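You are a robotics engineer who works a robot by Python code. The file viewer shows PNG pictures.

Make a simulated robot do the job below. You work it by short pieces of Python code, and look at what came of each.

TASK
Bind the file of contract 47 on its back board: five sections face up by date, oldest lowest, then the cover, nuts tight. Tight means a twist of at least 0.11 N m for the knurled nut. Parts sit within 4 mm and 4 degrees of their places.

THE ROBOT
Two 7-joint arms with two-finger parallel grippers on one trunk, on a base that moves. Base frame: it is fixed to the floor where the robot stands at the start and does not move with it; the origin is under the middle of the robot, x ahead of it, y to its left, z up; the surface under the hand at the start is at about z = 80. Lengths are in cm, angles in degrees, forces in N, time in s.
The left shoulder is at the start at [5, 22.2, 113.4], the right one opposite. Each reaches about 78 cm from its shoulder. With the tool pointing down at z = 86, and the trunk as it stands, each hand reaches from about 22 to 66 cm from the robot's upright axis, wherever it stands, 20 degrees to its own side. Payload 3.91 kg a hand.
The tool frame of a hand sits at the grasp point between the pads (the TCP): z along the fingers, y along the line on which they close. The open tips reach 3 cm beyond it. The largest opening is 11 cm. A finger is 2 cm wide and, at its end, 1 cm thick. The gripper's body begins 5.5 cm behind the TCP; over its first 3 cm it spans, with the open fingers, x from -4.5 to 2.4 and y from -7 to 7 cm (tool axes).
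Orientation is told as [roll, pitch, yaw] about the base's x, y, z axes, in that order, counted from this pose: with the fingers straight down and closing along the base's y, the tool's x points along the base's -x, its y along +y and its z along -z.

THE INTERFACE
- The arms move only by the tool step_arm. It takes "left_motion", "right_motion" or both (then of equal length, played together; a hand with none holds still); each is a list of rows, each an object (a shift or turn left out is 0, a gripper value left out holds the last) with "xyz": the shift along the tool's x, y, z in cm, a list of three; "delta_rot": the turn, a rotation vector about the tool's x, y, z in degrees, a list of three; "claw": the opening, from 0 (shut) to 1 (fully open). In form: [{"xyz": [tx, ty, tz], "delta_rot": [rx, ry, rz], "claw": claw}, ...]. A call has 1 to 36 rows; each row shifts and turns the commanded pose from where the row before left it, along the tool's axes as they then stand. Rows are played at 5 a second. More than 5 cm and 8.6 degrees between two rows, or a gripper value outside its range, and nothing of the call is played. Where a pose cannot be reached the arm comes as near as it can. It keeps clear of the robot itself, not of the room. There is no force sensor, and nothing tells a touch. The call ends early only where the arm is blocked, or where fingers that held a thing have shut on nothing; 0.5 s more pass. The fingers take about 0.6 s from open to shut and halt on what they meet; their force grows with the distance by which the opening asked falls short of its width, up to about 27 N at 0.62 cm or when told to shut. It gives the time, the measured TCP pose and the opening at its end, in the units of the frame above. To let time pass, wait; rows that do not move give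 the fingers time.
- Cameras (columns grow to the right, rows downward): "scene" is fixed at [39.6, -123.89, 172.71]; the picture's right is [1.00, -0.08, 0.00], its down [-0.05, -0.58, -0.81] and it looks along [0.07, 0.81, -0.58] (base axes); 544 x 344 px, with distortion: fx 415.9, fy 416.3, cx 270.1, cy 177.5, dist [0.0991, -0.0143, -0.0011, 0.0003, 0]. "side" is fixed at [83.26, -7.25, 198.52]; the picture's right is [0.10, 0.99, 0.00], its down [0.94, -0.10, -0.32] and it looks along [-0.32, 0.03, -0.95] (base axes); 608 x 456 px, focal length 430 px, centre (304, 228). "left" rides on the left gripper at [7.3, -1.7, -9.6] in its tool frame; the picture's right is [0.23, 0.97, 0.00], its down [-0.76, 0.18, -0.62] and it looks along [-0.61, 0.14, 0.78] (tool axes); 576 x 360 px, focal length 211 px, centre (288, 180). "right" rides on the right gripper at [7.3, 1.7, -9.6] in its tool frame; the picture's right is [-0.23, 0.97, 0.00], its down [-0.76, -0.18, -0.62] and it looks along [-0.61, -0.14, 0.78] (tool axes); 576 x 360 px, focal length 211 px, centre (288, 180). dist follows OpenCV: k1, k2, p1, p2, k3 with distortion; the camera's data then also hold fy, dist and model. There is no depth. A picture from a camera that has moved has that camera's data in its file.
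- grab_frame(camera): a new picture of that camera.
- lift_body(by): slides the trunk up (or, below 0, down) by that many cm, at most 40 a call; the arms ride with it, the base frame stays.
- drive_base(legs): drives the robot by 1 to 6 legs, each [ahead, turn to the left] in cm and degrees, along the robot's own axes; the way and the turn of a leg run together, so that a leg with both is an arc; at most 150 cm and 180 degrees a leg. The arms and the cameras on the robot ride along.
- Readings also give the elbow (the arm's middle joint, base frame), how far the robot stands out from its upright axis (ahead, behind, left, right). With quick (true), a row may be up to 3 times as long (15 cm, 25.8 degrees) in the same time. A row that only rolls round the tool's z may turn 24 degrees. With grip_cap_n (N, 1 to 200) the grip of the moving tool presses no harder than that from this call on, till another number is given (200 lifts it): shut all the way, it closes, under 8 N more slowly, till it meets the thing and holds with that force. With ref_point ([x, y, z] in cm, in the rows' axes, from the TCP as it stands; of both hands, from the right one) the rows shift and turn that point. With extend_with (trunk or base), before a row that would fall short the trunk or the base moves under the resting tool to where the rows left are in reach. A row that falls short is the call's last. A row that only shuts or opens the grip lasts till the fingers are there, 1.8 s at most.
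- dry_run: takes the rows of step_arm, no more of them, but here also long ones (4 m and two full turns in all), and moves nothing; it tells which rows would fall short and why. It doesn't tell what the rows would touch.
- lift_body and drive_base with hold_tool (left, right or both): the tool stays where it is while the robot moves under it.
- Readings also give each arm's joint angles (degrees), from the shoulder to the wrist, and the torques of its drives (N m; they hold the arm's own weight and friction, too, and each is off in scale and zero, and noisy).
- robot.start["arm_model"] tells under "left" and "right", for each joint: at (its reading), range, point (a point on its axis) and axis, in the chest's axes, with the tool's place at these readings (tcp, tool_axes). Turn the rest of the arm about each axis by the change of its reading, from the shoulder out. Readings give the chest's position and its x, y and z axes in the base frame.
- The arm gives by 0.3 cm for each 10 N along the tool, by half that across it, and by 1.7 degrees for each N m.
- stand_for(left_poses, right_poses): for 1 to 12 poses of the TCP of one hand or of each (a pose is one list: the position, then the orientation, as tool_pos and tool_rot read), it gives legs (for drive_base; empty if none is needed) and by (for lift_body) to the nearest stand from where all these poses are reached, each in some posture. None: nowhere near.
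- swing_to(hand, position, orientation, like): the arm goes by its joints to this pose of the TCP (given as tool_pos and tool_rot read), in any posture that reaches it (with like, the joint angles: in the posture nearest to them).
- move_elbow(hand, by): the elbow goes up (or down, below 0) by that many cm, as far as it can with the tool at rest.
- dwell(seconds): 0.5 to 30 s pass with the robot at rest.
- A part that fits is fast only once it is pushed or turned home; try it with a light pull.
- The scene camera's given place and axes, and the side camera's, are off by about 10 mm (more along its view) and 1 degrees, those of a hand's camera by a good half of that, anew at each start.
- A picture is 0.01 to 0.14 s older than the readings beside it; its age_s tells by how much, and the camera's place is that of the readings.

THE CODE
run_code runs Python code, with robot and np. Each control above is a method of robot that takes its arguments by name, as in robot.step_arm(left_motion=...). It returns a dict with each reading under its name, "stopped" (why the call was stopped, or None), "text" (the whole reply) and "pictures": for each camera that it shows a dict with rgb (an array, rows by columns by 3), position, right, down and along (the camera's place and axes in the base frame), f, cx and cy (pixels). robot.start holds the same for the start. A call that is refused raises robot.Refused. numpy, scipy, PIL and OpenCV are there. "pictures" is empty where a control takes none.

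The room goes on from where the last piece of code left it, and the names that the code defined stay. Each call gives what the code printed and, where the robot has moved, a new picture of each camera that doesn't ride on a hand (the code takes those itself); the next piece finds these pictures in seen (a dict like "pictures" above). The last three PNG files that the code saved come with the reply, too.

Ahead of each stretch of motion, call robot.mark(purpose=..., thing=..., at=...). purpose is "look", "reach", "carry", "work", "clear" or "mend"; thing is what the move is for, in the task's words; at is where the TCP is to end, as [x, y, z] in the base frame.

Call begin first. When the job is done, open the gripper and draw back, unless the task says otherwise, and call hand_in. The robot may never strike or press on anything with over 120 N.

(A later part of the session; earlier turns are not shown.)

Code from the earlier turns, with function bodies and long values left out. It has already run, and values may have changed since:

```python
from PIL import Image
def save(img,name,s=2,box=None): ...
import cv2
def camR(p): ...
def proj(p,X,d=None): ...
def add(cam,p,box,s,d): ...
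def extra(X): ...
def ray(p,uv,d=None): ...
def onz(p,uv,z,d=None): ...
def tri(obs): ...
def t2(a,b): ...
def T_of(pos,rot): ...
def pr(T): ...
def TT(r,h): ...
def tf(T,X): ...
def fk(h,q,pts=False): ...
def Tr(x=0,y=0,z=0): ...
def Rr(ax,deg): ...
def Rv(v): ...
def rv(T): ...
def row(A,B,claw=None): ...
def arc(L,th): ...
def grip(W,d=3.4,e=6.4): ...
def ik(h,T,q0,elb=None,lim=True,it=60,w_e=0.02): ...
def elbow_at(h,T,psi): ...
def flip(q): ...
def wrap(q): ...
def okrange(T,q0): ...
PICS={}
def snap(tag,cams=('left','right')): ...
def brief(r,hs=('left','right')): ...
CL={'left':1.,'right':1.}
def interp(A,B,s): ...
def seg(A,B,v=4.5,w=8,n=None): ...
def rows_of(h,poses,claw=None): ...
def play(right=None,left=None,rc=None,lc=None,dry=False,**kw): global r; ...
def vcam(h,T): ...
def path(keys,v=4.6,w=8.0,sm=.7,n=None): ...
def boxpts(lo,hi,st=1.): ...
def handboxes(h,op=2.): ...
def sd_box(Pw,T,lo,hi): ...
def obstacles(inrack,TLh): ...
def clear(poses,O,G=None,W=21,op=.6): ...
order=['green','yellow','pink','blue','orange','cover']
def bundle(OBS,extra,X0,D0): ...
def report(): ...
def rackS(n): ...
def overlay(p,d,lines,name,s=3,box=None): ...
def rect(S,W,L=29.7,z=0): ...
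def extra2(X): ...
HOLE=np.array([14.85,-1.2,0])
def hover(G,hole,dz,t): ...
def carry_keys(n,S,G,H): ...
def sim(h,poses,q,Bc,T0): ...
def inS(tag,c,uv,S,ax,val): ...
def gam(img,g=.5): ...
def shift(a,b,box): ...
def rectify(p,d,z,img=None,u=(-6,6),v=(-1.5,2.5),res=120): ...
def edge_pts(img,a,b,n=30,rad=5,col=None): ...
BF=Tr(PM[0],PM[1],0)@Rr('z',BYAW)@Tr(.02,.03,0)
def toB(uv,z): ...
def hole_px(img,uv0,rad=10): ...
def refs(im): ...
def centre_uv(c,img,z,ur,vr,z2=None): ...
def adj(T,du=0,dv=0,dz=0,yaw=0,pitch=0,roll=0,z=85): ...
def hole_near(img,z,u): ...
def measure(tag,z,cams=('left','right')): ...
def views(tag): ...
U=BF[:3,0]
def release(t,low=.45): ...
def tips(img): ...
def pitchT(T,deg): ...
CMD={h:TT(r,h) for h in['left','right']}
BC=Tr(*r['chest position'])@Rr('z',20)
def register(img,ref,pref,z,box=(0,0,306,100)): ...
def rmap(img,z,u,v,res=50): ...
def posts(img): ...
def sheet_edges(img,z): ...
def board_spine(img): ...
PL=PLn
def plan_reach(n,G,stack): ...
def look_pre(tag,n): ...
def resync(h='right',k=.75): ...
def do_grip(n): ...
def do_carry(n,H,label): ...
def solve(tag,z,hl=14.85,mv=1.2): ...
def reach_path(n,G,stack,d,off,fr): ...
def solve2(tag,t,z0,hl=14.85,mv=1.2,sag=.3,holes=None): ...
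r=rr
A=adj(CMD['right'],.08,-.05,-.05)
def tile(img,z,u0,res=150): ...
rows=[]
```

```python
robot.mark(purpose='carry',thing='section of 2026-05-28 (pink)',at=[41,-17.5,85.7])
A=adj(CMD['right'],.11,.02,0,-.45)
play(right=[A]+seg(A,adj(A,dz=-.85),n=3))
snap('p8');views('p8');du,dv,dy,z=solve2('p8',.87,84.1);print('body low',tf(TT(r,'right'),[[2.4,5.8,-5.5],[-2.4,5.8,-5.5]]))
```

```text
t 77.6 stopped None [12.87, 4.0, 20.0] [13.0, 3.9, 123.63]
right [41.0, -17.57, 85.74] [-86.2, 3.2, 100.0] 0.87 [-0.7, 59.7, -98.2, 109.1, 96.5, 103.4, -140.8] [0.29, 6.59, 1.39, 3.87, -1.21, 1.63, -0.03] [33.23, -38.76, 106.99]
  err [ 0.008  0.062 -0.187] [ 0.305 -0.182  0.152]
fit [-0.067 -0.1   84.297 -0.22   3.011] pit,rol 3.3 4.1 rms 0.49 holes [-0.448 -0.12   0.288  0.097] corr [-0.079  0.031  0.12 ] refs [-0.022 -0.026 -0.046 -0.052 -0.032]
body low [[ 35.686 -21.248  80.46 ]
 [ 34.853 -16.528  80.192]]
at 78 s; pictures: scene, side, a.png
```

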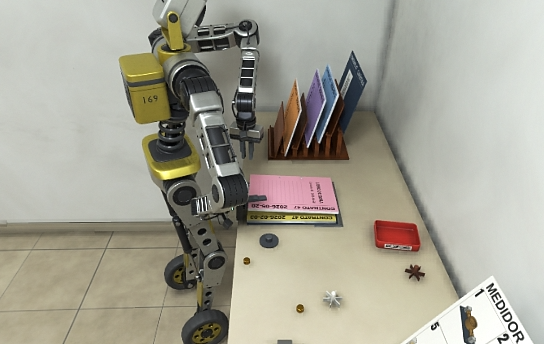

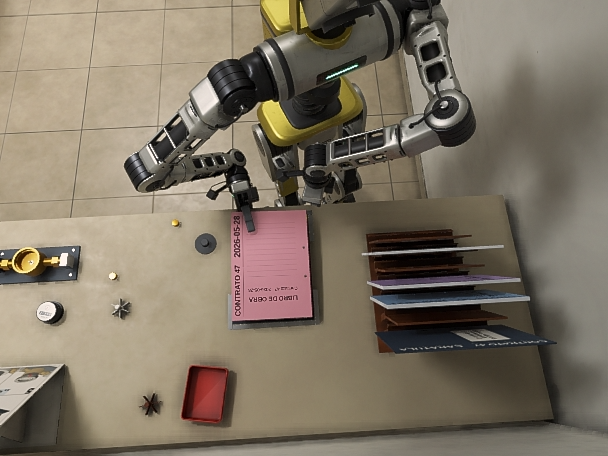

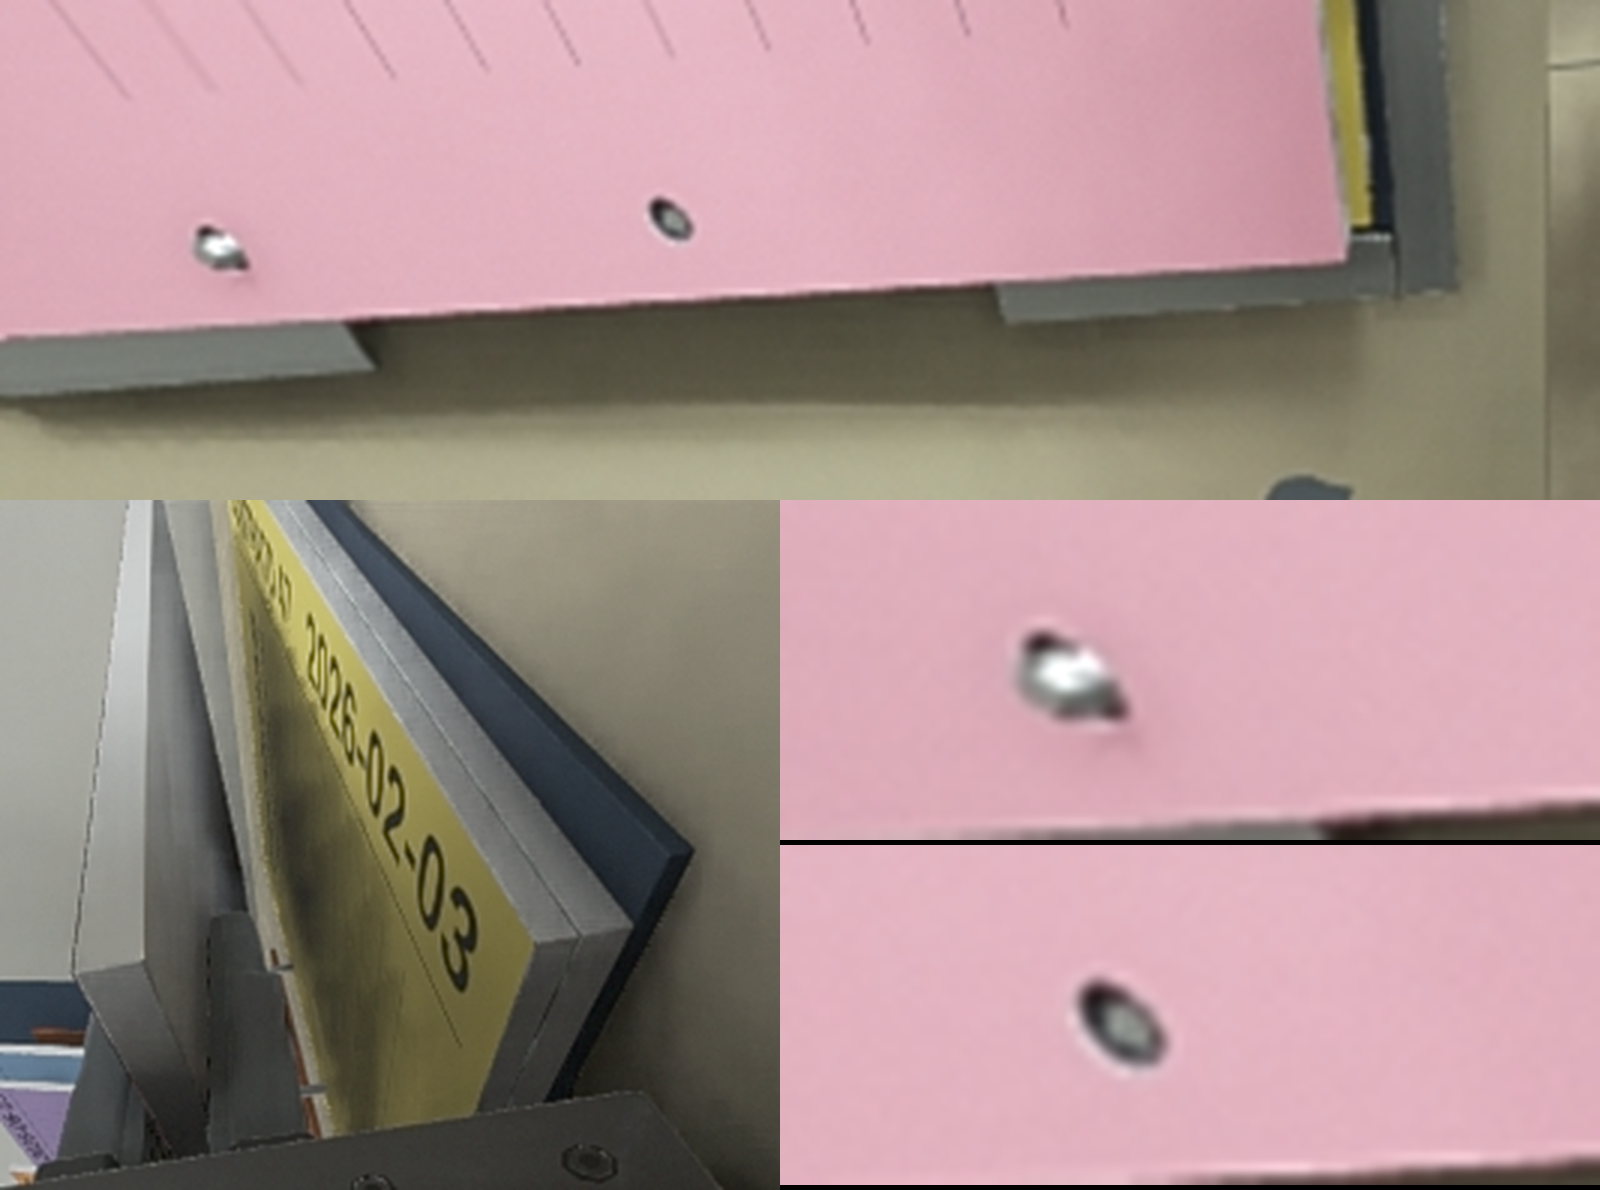

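```python
TGT=dict(near=-14.96,v=-.08,yaw=-.15)
A=Tr(0,0,-.2)@CMD['right']
play(right=[A]*3,rc=np.array([2.6,4.0,5.3])/11)
snap('p9');views('p9')
```

```text
t 78.5 stopped None [12.87, 4.0, 20.0] [12.86, 3.95, 123.75]
right [41.08, -17.55, 85.56] [-86.1, 3.1, 99.6] 5.34 [-0.7, 59.4, -97.9, 108.9, 97.1, 103.4, -140.6] [-0.22, 6.22, -0.02, 3.12, -0.42, 0.42, -0.03] [33.17, -38.58, 106.95]
  err [ 0.088  0.082 -0.167] [ 0.386 -0.068 -0.254]
at 79 s; pictures: scene, side, a.png
```

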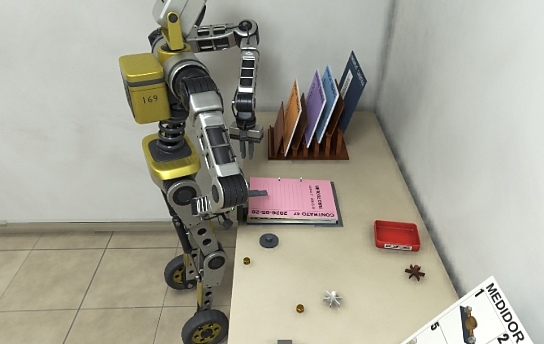

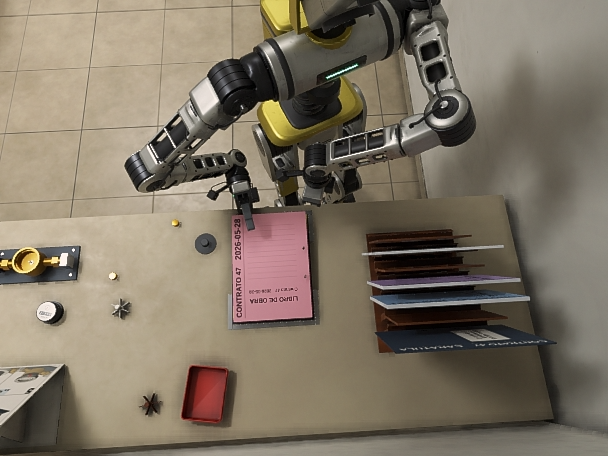

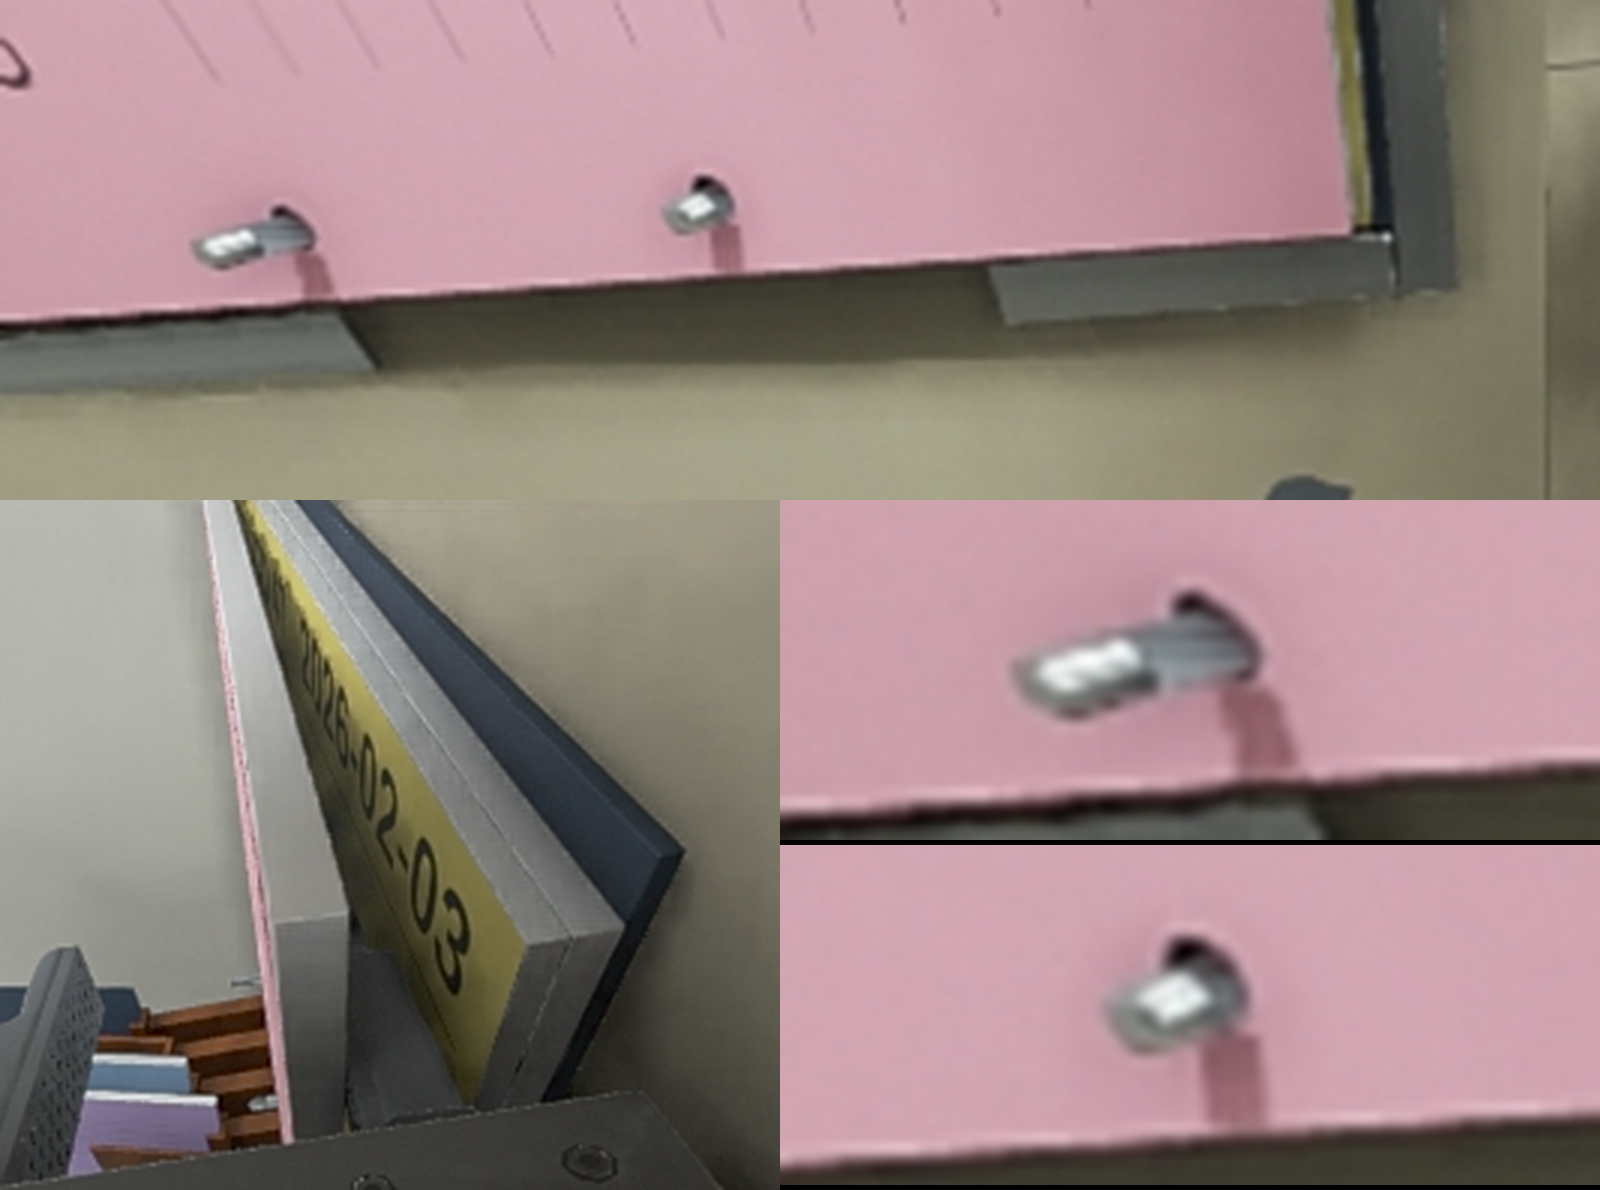

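```python
def withdraw(d,extra=.6):
    A=CMD['right'];ds=np.r_[.7,np.arange(2,d+.6,1.3),d+1.3];o=CL['right']*11
    ps=[Tr(*(-U*x))@A for x in ds];rc=[(o+(extra if x>d-1.8 else 0))/11 for x in ds]
    t=play(right=ps,dry=True);assert t.startswith('every'),t
    robot.mark(purpose='clear',thing='section on the posts',at=ps[-1][:3,3].tolist());play(right=ps,rc=rc)
withdraw(6.1)
snap('p10');views('p10');im=PICS['p10','left']['rgb'];print(board_spine(im),tips(im)-tips(PL['rgb']),refs(im)-refs(PL['rgb']))
resync()
G=grip(21,d=5.9,e=4.8);S,W=rackS('blue')
O=obstacles(order[3:]+['purple'],CMD['left']);O['stack']=[(BF,[-15.3,-20.4,79],[15.3,1.8,82.12])]
ps=reach_path('blue',G,82.12,5.9,[2,-3,0],.55)
qs,e,el=sim('right',ps+[S@G],r['right_joint angles'],BC,CMD['right']);print(qs[::2].round(),qs[-1].round(),e.max(),clear(ps,O,op=2.3))
H=adj(hover(G,HOLE,1.0,.87),.3,-.25,0,-1.4,3,4)
ks=carry_keys('blue',S,G,Tr(0,0,1.6)@H)+[H];p2=path(ks[1:],sm=.5)
print(clear([ks[0]]+p2,obstacles(order[4:]+['purple'],CMD['left']),G,W),H[:3,3])
q2,e,el=sim('right',p2,qs[-1],BC,ks[0]);print(q2[::2].round(),e.max())
print(play(right=ps+ks+[Tr(0,0,-2)@H,Tr(-7.5,0,-2)@H],dry=True))
```

```text
t 80.6 stopped None [12.87, 4.0, 20.0] [12.88, 3.94, 123.7]
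right [33.71, -17.02, 85.56] [-85.9, 3.4, 99.7] 5.92 [-25.0, 53.2, -79.9, 105.9, 82.8, 101.5, -143.8] [-2.82, 5.07, -0.56, 3.9, -0.66, 0.63, -0.06] [25.74, -39.38, 105.65]
  err [ 0.106  0.186 -0.167] [ 0.057  0.078 -0.166]
[-1.459  1.782] [-0.035  0.011 -0.058  0.01 ] [ 0.027  0.01  -0.036 -0.055 -0.042]
[[ -24.   56.  -79.  110.   83.  101. -145.]
 [ -18.   69.  -75.  120.   87.   94. -148.]
 [ -11.   76.  -72.  121.   84.   82. -151.]
 [  -4.   82.  -68.  119.   79.   69. -150.]
 [   4.   85.  -63.  115.   69.   55. -143.]
 [  14.   84.  -58.  109.   49.   42. -128.]
 [  31.   78.  -59.  102.   16.   36. -101.]
 [  52.   69.  -68.   91.  -13.   43.  -78.]
 [  64.   56.  -73.   81.  -26.   47.  -71.]
 [  65.   42.  -76.   75.  -30.   39.  -69.]] [ 65.  42. -76.  75. -30.  39. -69.] 0.0004409160750156244 {'blue': (1.8, 17), 'orange': (10.0, 17), 'cover': (5.3, 17), 'purple': (2.1, 17), 'table': (3.6, 1), 'posts': (13.1, 4), 'left': (6.6, 4), 'stack': (2.6, 0)}
{'orange': (6.7, 0), 'cover': (1.8, 0), 'purple': (1.1, 1), 'table': (2.2, 23), 'posts': (1.3, 23), 'left': (3.0, 22)} [ 40.902 -17.742  87.579]
[[  67.   47.  -76.   79.  -30.   41.  -67.]
 [  63.   60.  -73.   83.  -25.   48.  -72.]
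 [  59.   70.  -70.   82.  -20.   59.  -78.]
 [  56.   77.  -69.   75.  -15.   71.  -84.]
 [  48.   86.  -71.   77.    0.   72.  -91.]
 [  40.   93.  -79.   88.   21.   66. -102.]
 [  35.   97.  -88.   98.   42.   65. -114.]
 [  31.   97.  -97.  108.   59.   68. -127.]
 [  26.   93. -105.  115.   73.   77. -137.]
 [  21.   84. -111.  119.   84.   89. -143.]
 [  14.   71. -112.  119.   93.  102. -145.]
 [  10.   61. -111.  114.   99.  108. -142.]] 9.485097728365191e-05
every row is in reach
at 81 s; pictures: scene, side, a.png
```

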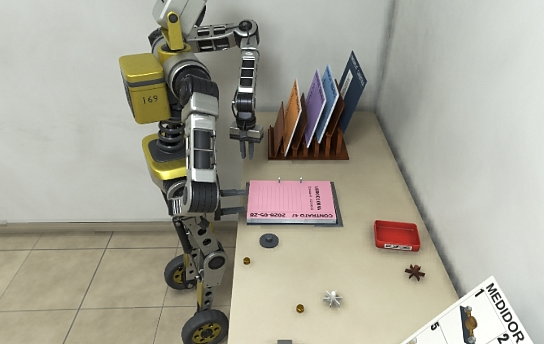

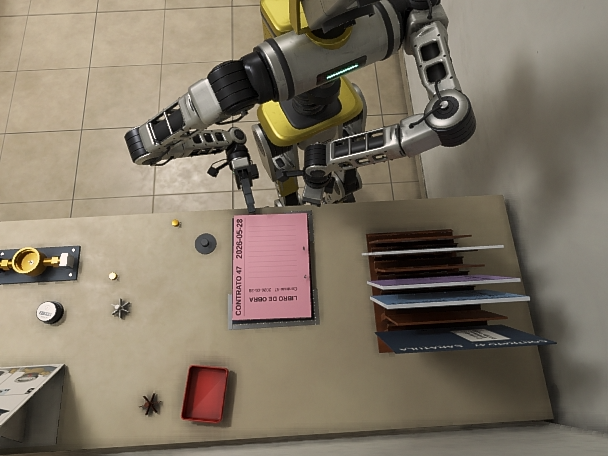

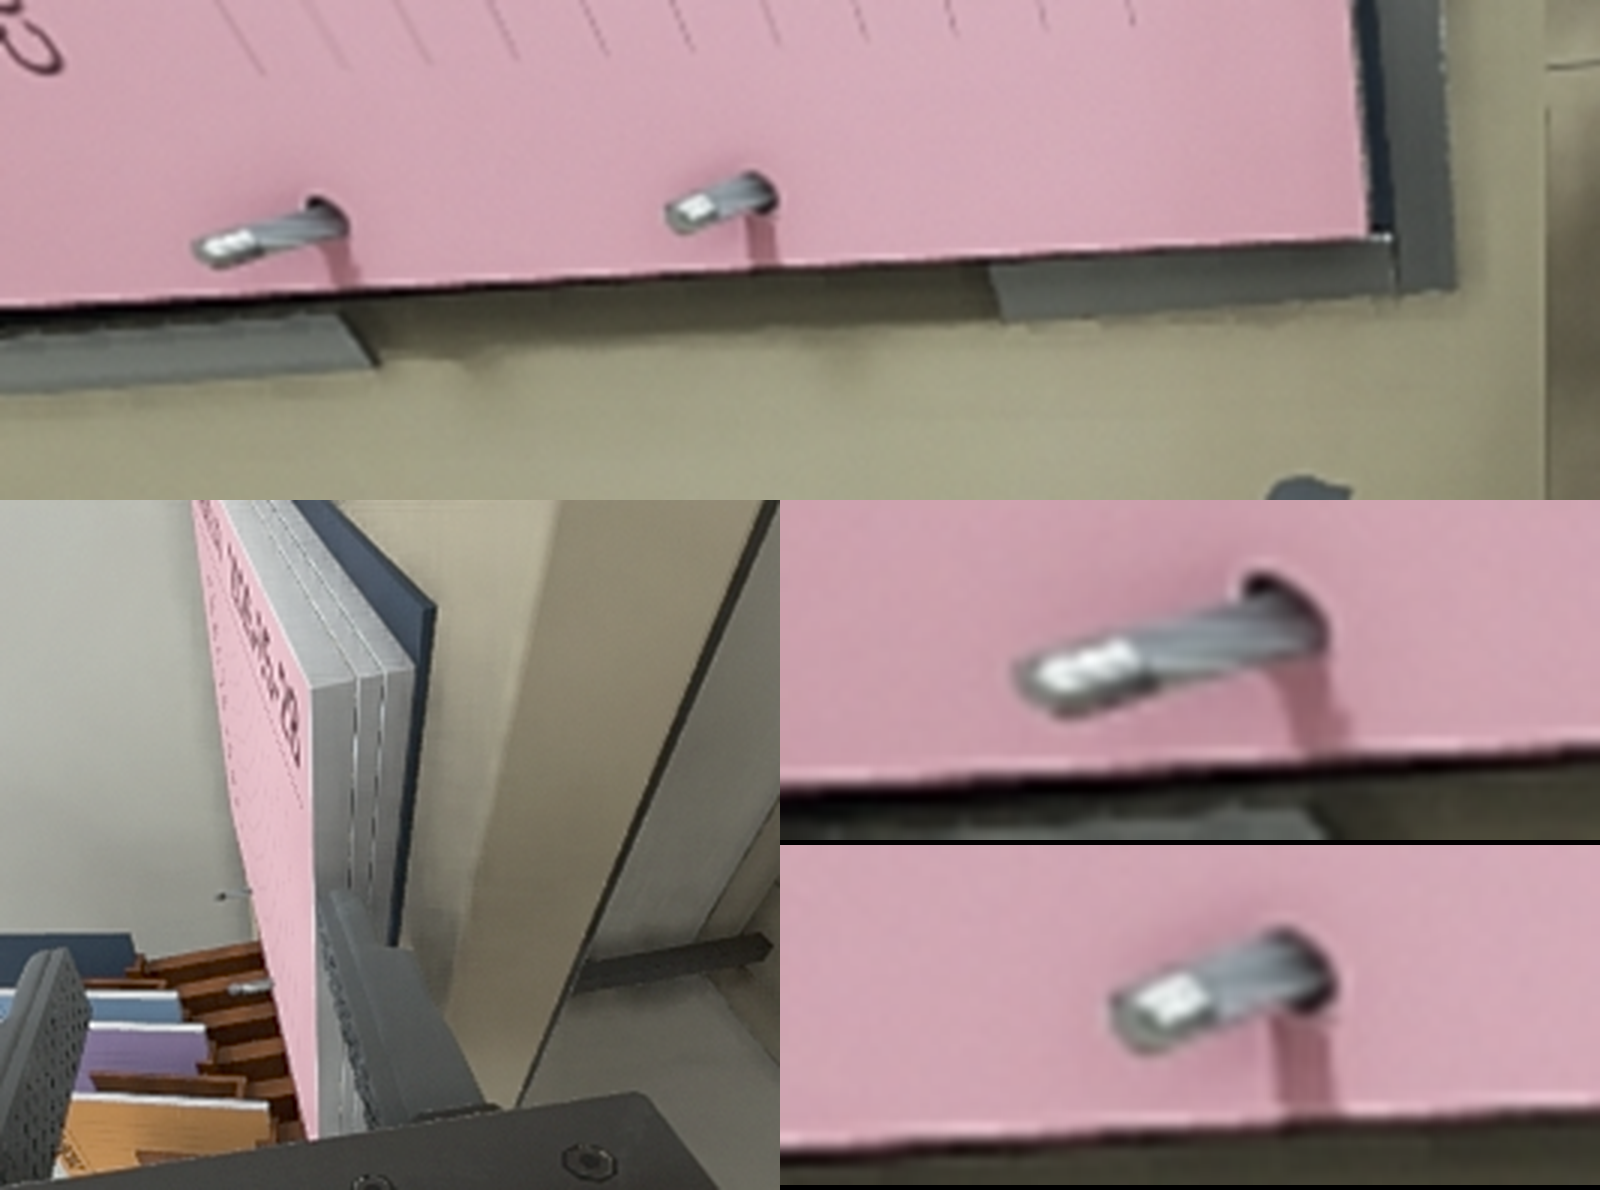

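```python
robot.mark(purpose='reach',thing='section of 2026-08-11 (blue)',at=(S@G)[:3,3].tolist())
play(right=ps,rc=[.36,.2]+[.2]*(len(ps)-2));look_pre('b0','blue')
```

```text
t 84.7 stopped None [12.87, 4.0, 20.0] [12.93, 3.97, 123.58]
right [70.66, 6.42, 106.86] [-45.8, 69.2, -136.5] 2.22 [64.1, 53.6, -73.5, 79.7, -27.0, 46.0, -71.0] [11.17, 3.27, 6.71, 1.89, 0.64, -0.18, 0.01] [49.46, -30.59, 115.46]
  err [ 0.078 -0.194 -0.092] [ 0.149 -0.259  0.327]
at 85 s; pictures: scene, side, a.png
```

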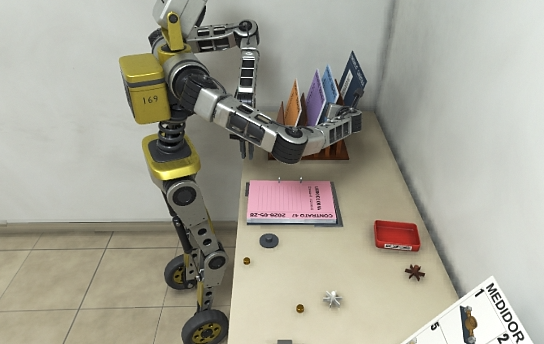

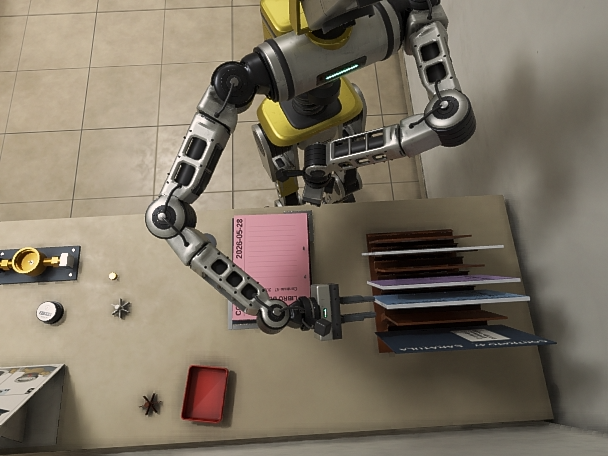

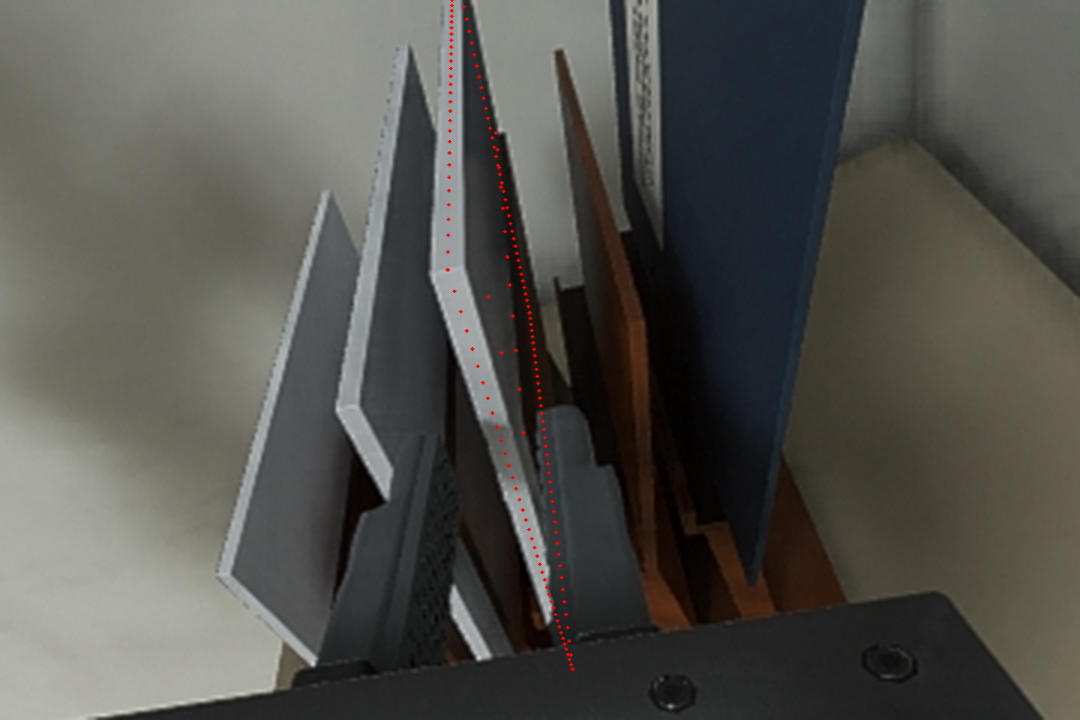

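```python
resync(k=.5);do_grip('blue');snap('b1',['right'])
def do_carry(n,H,label):
    S,W=rackS(n);ks=carry_keys(n,S,G,Tr(0,0,1.6)@H)+[H]
    ps=[interp(CMD['right'],ks[1],s) for s in(.25,.65,1)]+path(ks[1:],v=4.2,sm=.5)
    t=play(right=ps+[Tr(0,0,-2)@H,Tr(-7.5,0,-2)@H],dry=True);assert t.startswith('every'),t
    robot.mark(purpose='carry',thing=label,at=(H[:3,3]-[0,0,1.8]).tolist());play(right=ps)
if r['right_opening']<.97:
    tb=r['right_opening']
    H=adj(hover(G,HOLE,1.1,tb),.35,-.25,0,-1.6,3,4)
    do_carry('blue',H,'section of 2026-08-11 (blue)')
    snap('b2');views('b2');du,dv,dy,z=solve2('b2',tb,86)
```

```text
t 86.3 stopped None [12.87, 4.0, 20.0] [12.93, 3.98, 123.57]
right [70.43, 14.31, 105.14] [-46.2, 69.3, -137.4] 0.77 [64.8, 42.2, -75.5, 75.6, -30.9, 38.4, -68.4] [12.2, 1.74, 5.94, 2.47, 0.53, 0.02, -0.02] [51.61, -25.28, 114.0]
  err [ 0.029 -0.149  0.2  ] [ 0.32  -0.236 -0.2  ]
t 92.3 stopped None [12.87, 4.0, 20.0] [12.95, 3.97, 123.62]
right [40.5, -17.9, 87.6] [-85.7, 2.6, 100.8] 0.78 [3.2, 62.5, -104.4, 114.1, 96.2, 105.7, -141.9] [1.32, 7.06, 0.74, 4.39, -1.45, 1.34, -0.03] [34.25, -38.92, 108.26]
  err [-0.406 -0.204 -0.029] [0.406 0.443 0.471]
fit [-0.76  -0.204 86.232  0.294  4.241] pit,rol 3.8 3.7 rms 0.75 holes [ 0.823 -0.357 -0.41   0.048] corr [ 0.665  0.078 -0.444] refs [-0.026 -0.051 -0.076 -0.045 -0.042]
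at 92 s; pictures: scene, side, a.png
```

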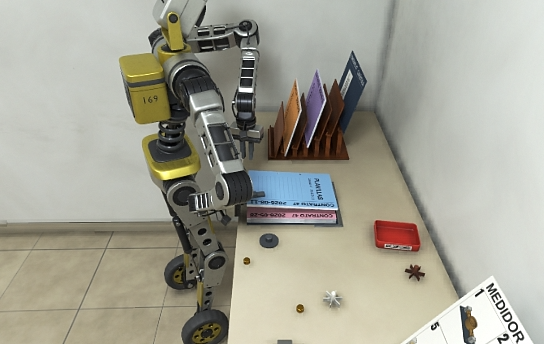

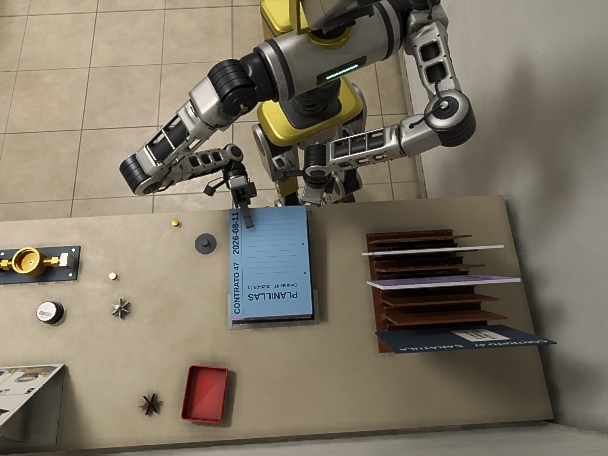

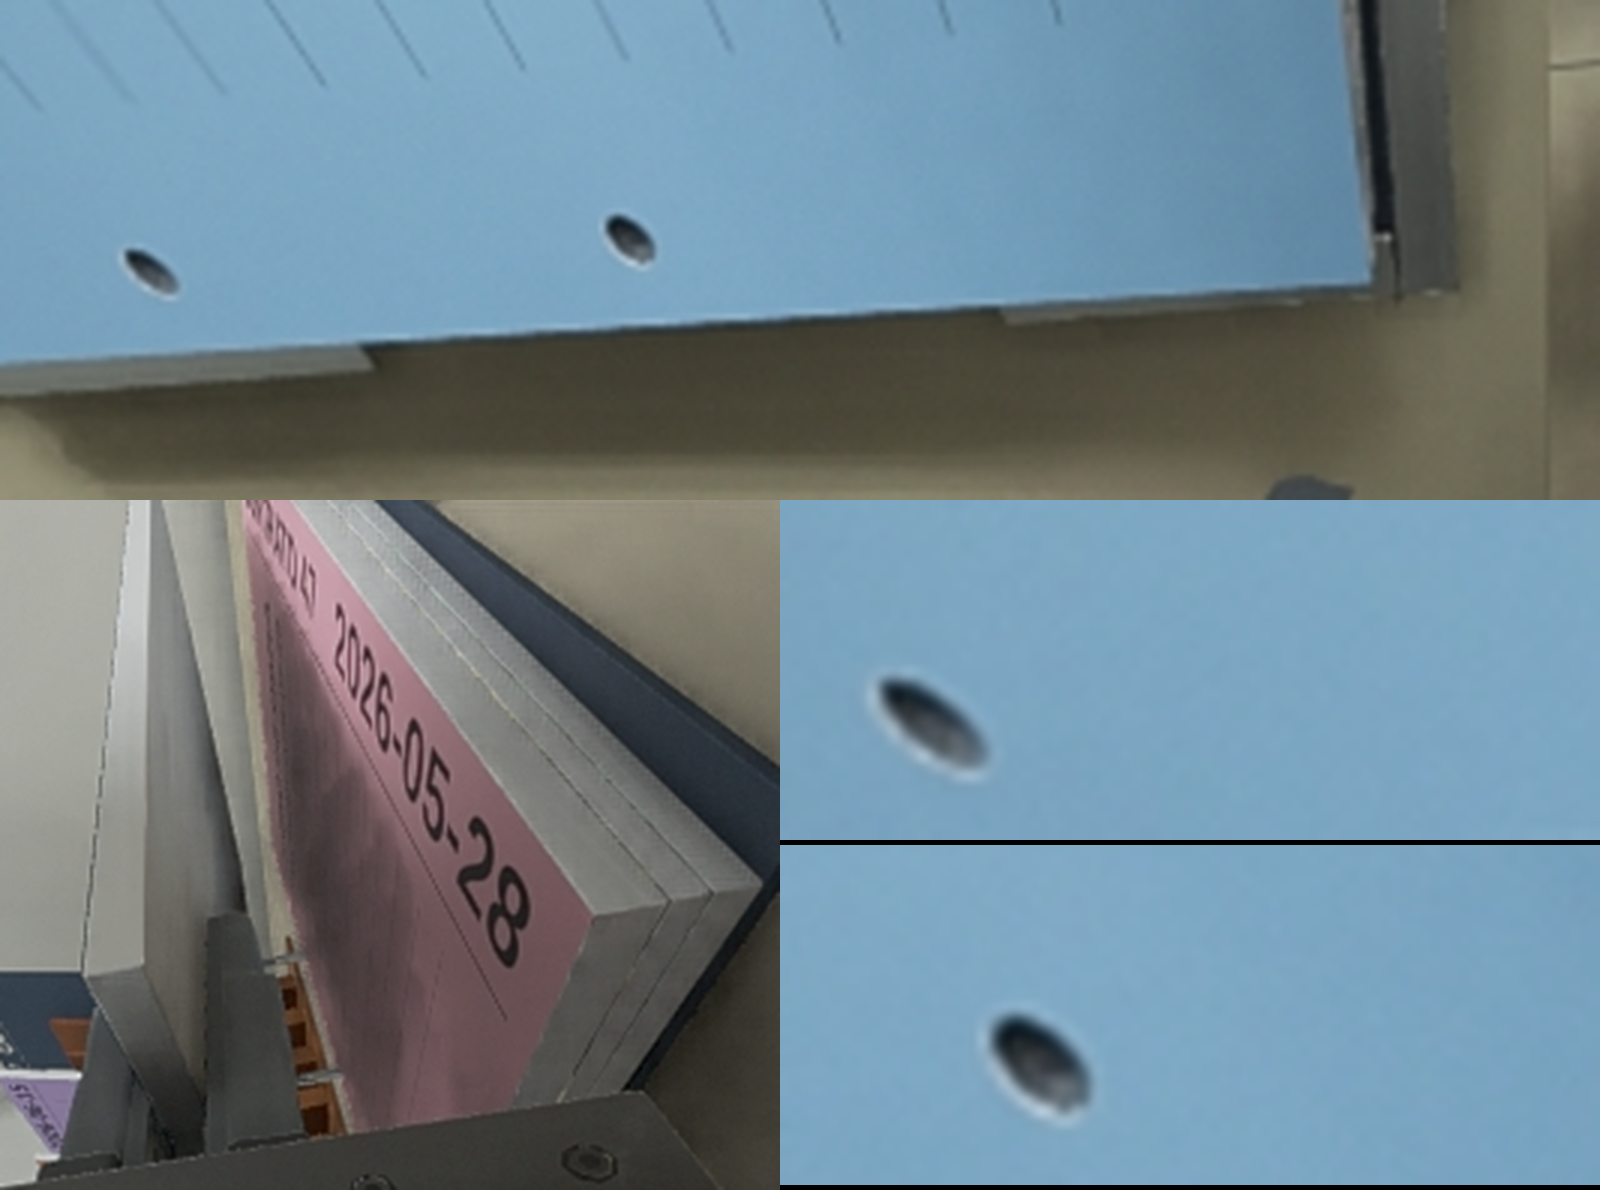

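```python
play(right=seg(CMD['right'],adj(CMD['right'],du-.03,dv,-.55,dy,pitch=-.5),n=2))
snap('b3');du,dv,dy,z=solve2('b3',tb,85.7)
Image.fromarray(np.hstack([PICS[k,'left']['rgb'][50:95,255:295] for k in('p4','p8','b2','b3')])).resize((1600,450),Image.LANCZOS).save('b.png')
```

```text
t 93.3 stopped None [12.87, 4.0, 20.0] [12.95, 3.96, 123.62]
right [40.97, -17.65, 87.05] [-86.3, 3.0, 100.0] 0.78 [0.4, 61.6, -99.5, 112.5, 96.2, 104.0, -142.0] [0.53, 6.68, 1.03, 4.46, -1.47, 1.39, 0.04] [33.8, -38.73, 107.42]
  err [-0.444 -0.095  0.074] [0.153 0.279 0.146]
fit [ 0.245 -0.032 85.636 -0.469  3.264] pit,rol 3.2 3.9 rms 0.51 holes [ 0.021  0.286 -0.033  0.148] corr [-0.323 -0.014  0.319] refs [-0.013 -0.016  0.003 -0.017 -0.031]
at 93 s; pictures: scene, side, b.png
```

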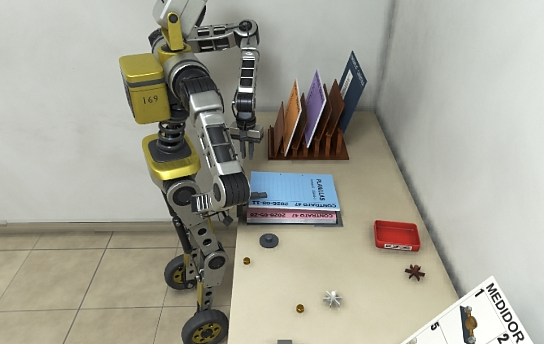

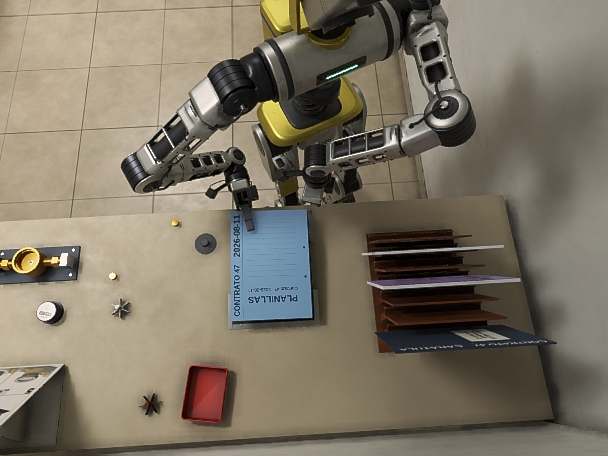

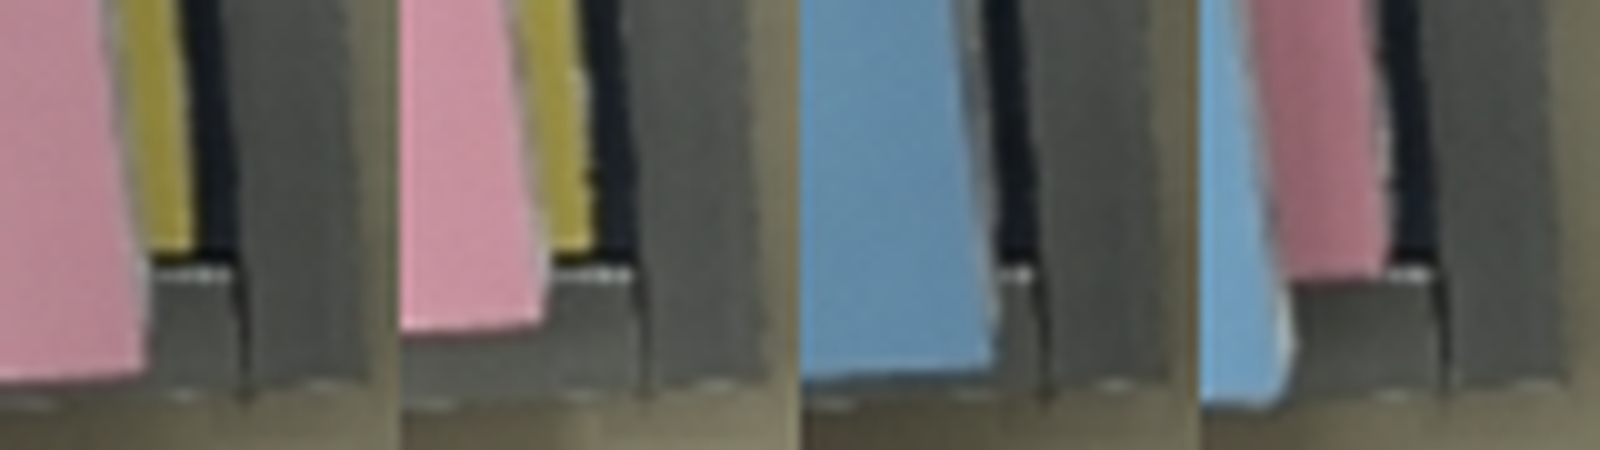

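```python
snap('b3b');du,dv,dy,z=solve2('b3b',tb,85.7);views('b3b')
print(shift(PICS['b2','right']['rgb'],PICS['b3b','right']['rgb'],(240,140,275,175)))
```

```text
fit [ 0.249 -0.03  85.633 -0.479  3.257] pit,rol 3.2 3.9 rms 0.49 holes [ 0.004  0.283 -0.022  0.124] corr [-0.332 -0.014  0.329] refs [-0.01  -0.028  0.005 -0.017 -0.031]
[-0.109  1.301]
at 93 s; pictures: a.png
```

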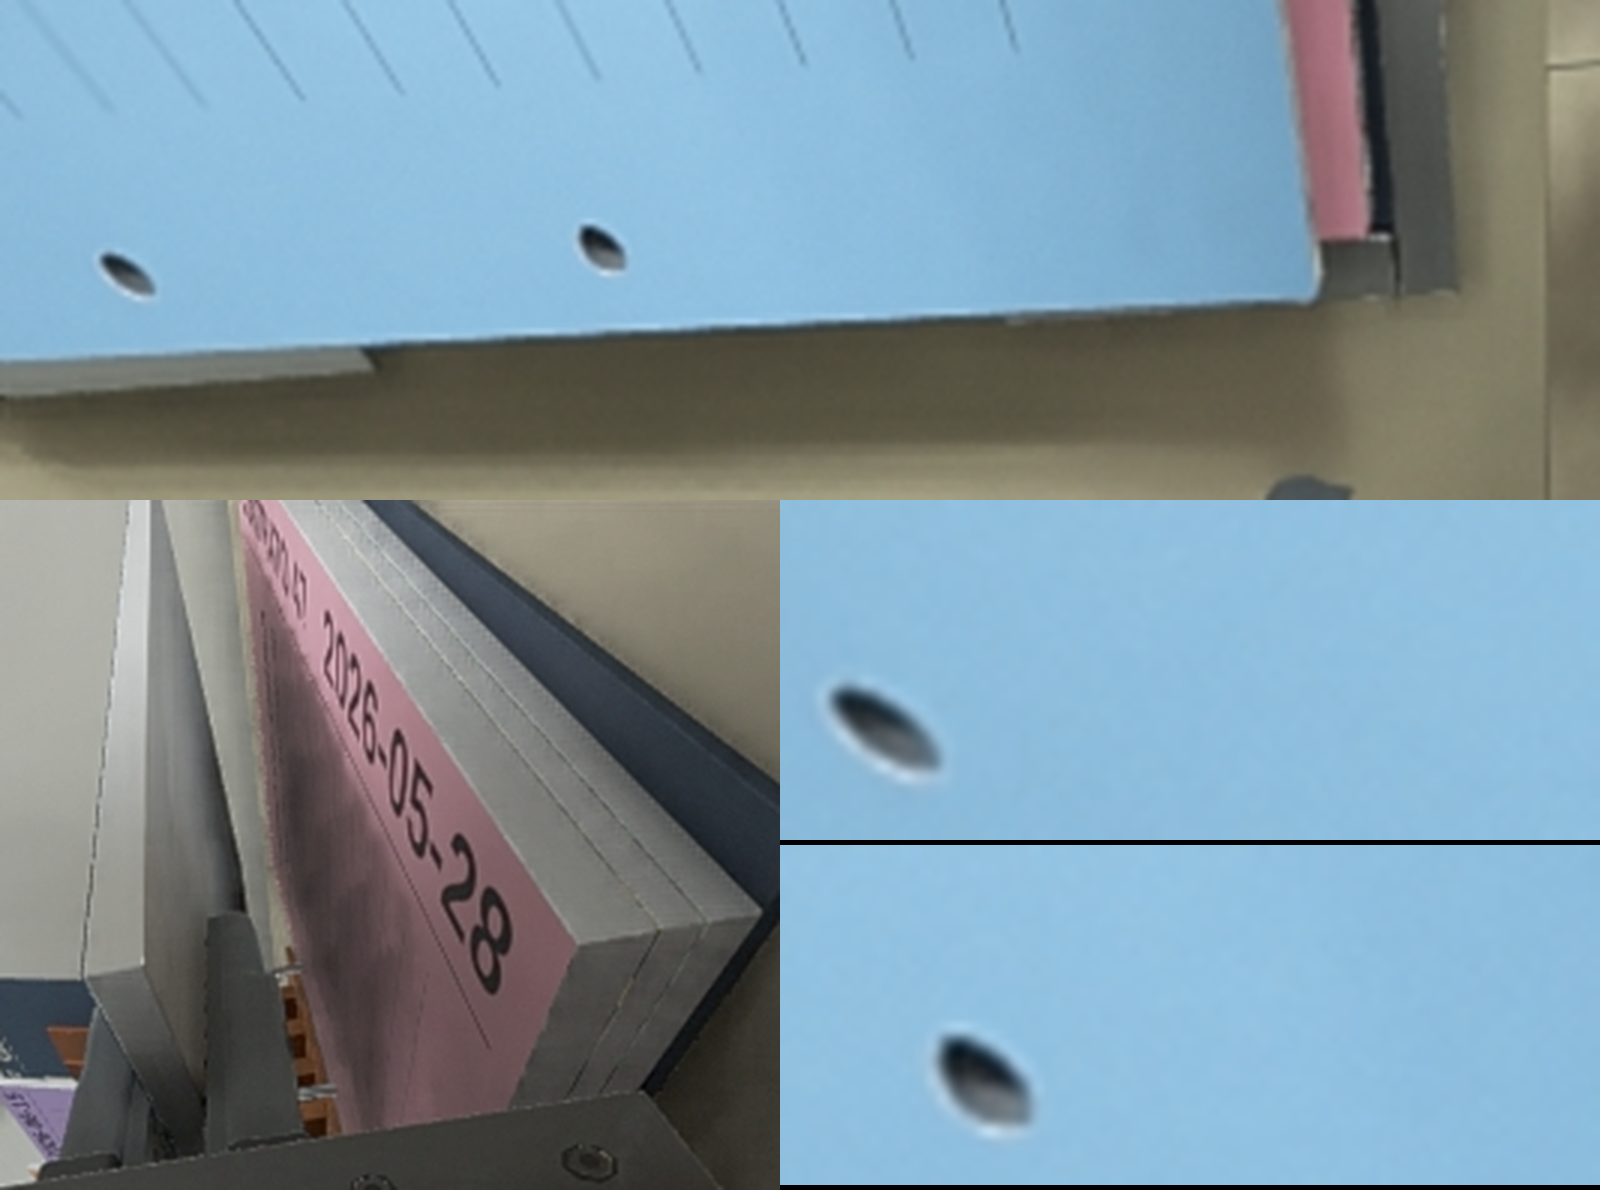

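```python
play(right=[adj(CMD['right'],du,dv,-.05,dy)])
snap('b4');du,dv,dy,z=solve2('b4',tb,85.6)
if abs(du)<.15 and abs(dv)<.15 and abs(dy)<.6:
    A=adj(CMD['right'],du,dv-.02,-.15,dy*.8)
    play(right=[A]+seg(A,adj(A,dz=-1.25),n=3));snap('b5');views('b5');solve2('b5',tb,84.2)
    print('body low',tf(TT(r,'right'),[[2.4,5.8,-5.5],[-2.4,5.8,-5.5]]))
```

```text
t 93.9 stopped None [12.87, 4.0, 20.0] [12.94, 3.96, 123.62]
right [40.78, -17.61, 86.95] [-86.4, 3.0, 99.9] 0.78 [0.1, 61.5, -99.6, 112.4, 95.9, 104.4, -142.0] [0.36, 6.07, 0.93, 4.58, -1.44, 1.31, -0.02] [33.56, -38.94, 107.41]
  err [-0.382  0.009  0.024] [ 0.169  0.181 -0.277]
fit [-0.004 -0.16  85.685 -0.538  3.19 ] pit,rol 3.1 3.9 rms 0.34 holes [ 0.11   0.061 -0.07   0.341] corr [-0.082  0.088  0.388] refs [-0.02  -0.024 -0.023 -0.052 -0.032]
t 95.2 stopped None [12.87, 4.0, 20.0] [12.94, 3.96, 123.62]
right [40.89, -17.65, 85.69] [-86.7, 2.7, 100.7] 0.78 [-0.1, 59.6, -99.2, 108.6, 96.0, 103.9, -140.0] [0.77, 6.98, 1.2, 4.08, -1.37, 1.4, -0.05] [33.13, -38.57, 106.82]
  err [-0.271 -0.037  0.164] [ 0.518 -0.057  0.228]
fit [-0.108 -0.005 84.391 -0.072  2.801] pit,rol 2.9 3.6 rms 0.4 holes [-0.154  0.828  0.085  1.112] corr [ 0.029 -0.049 -0.078] refs [-0.007 -0.015 -0.002 -0.052 -0.031]
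body low [[ 35.66  -21.34   80.335]
 [ 34.769 -16.629  80.109]]
at 95 s; pictures: scene, side, a.png
```

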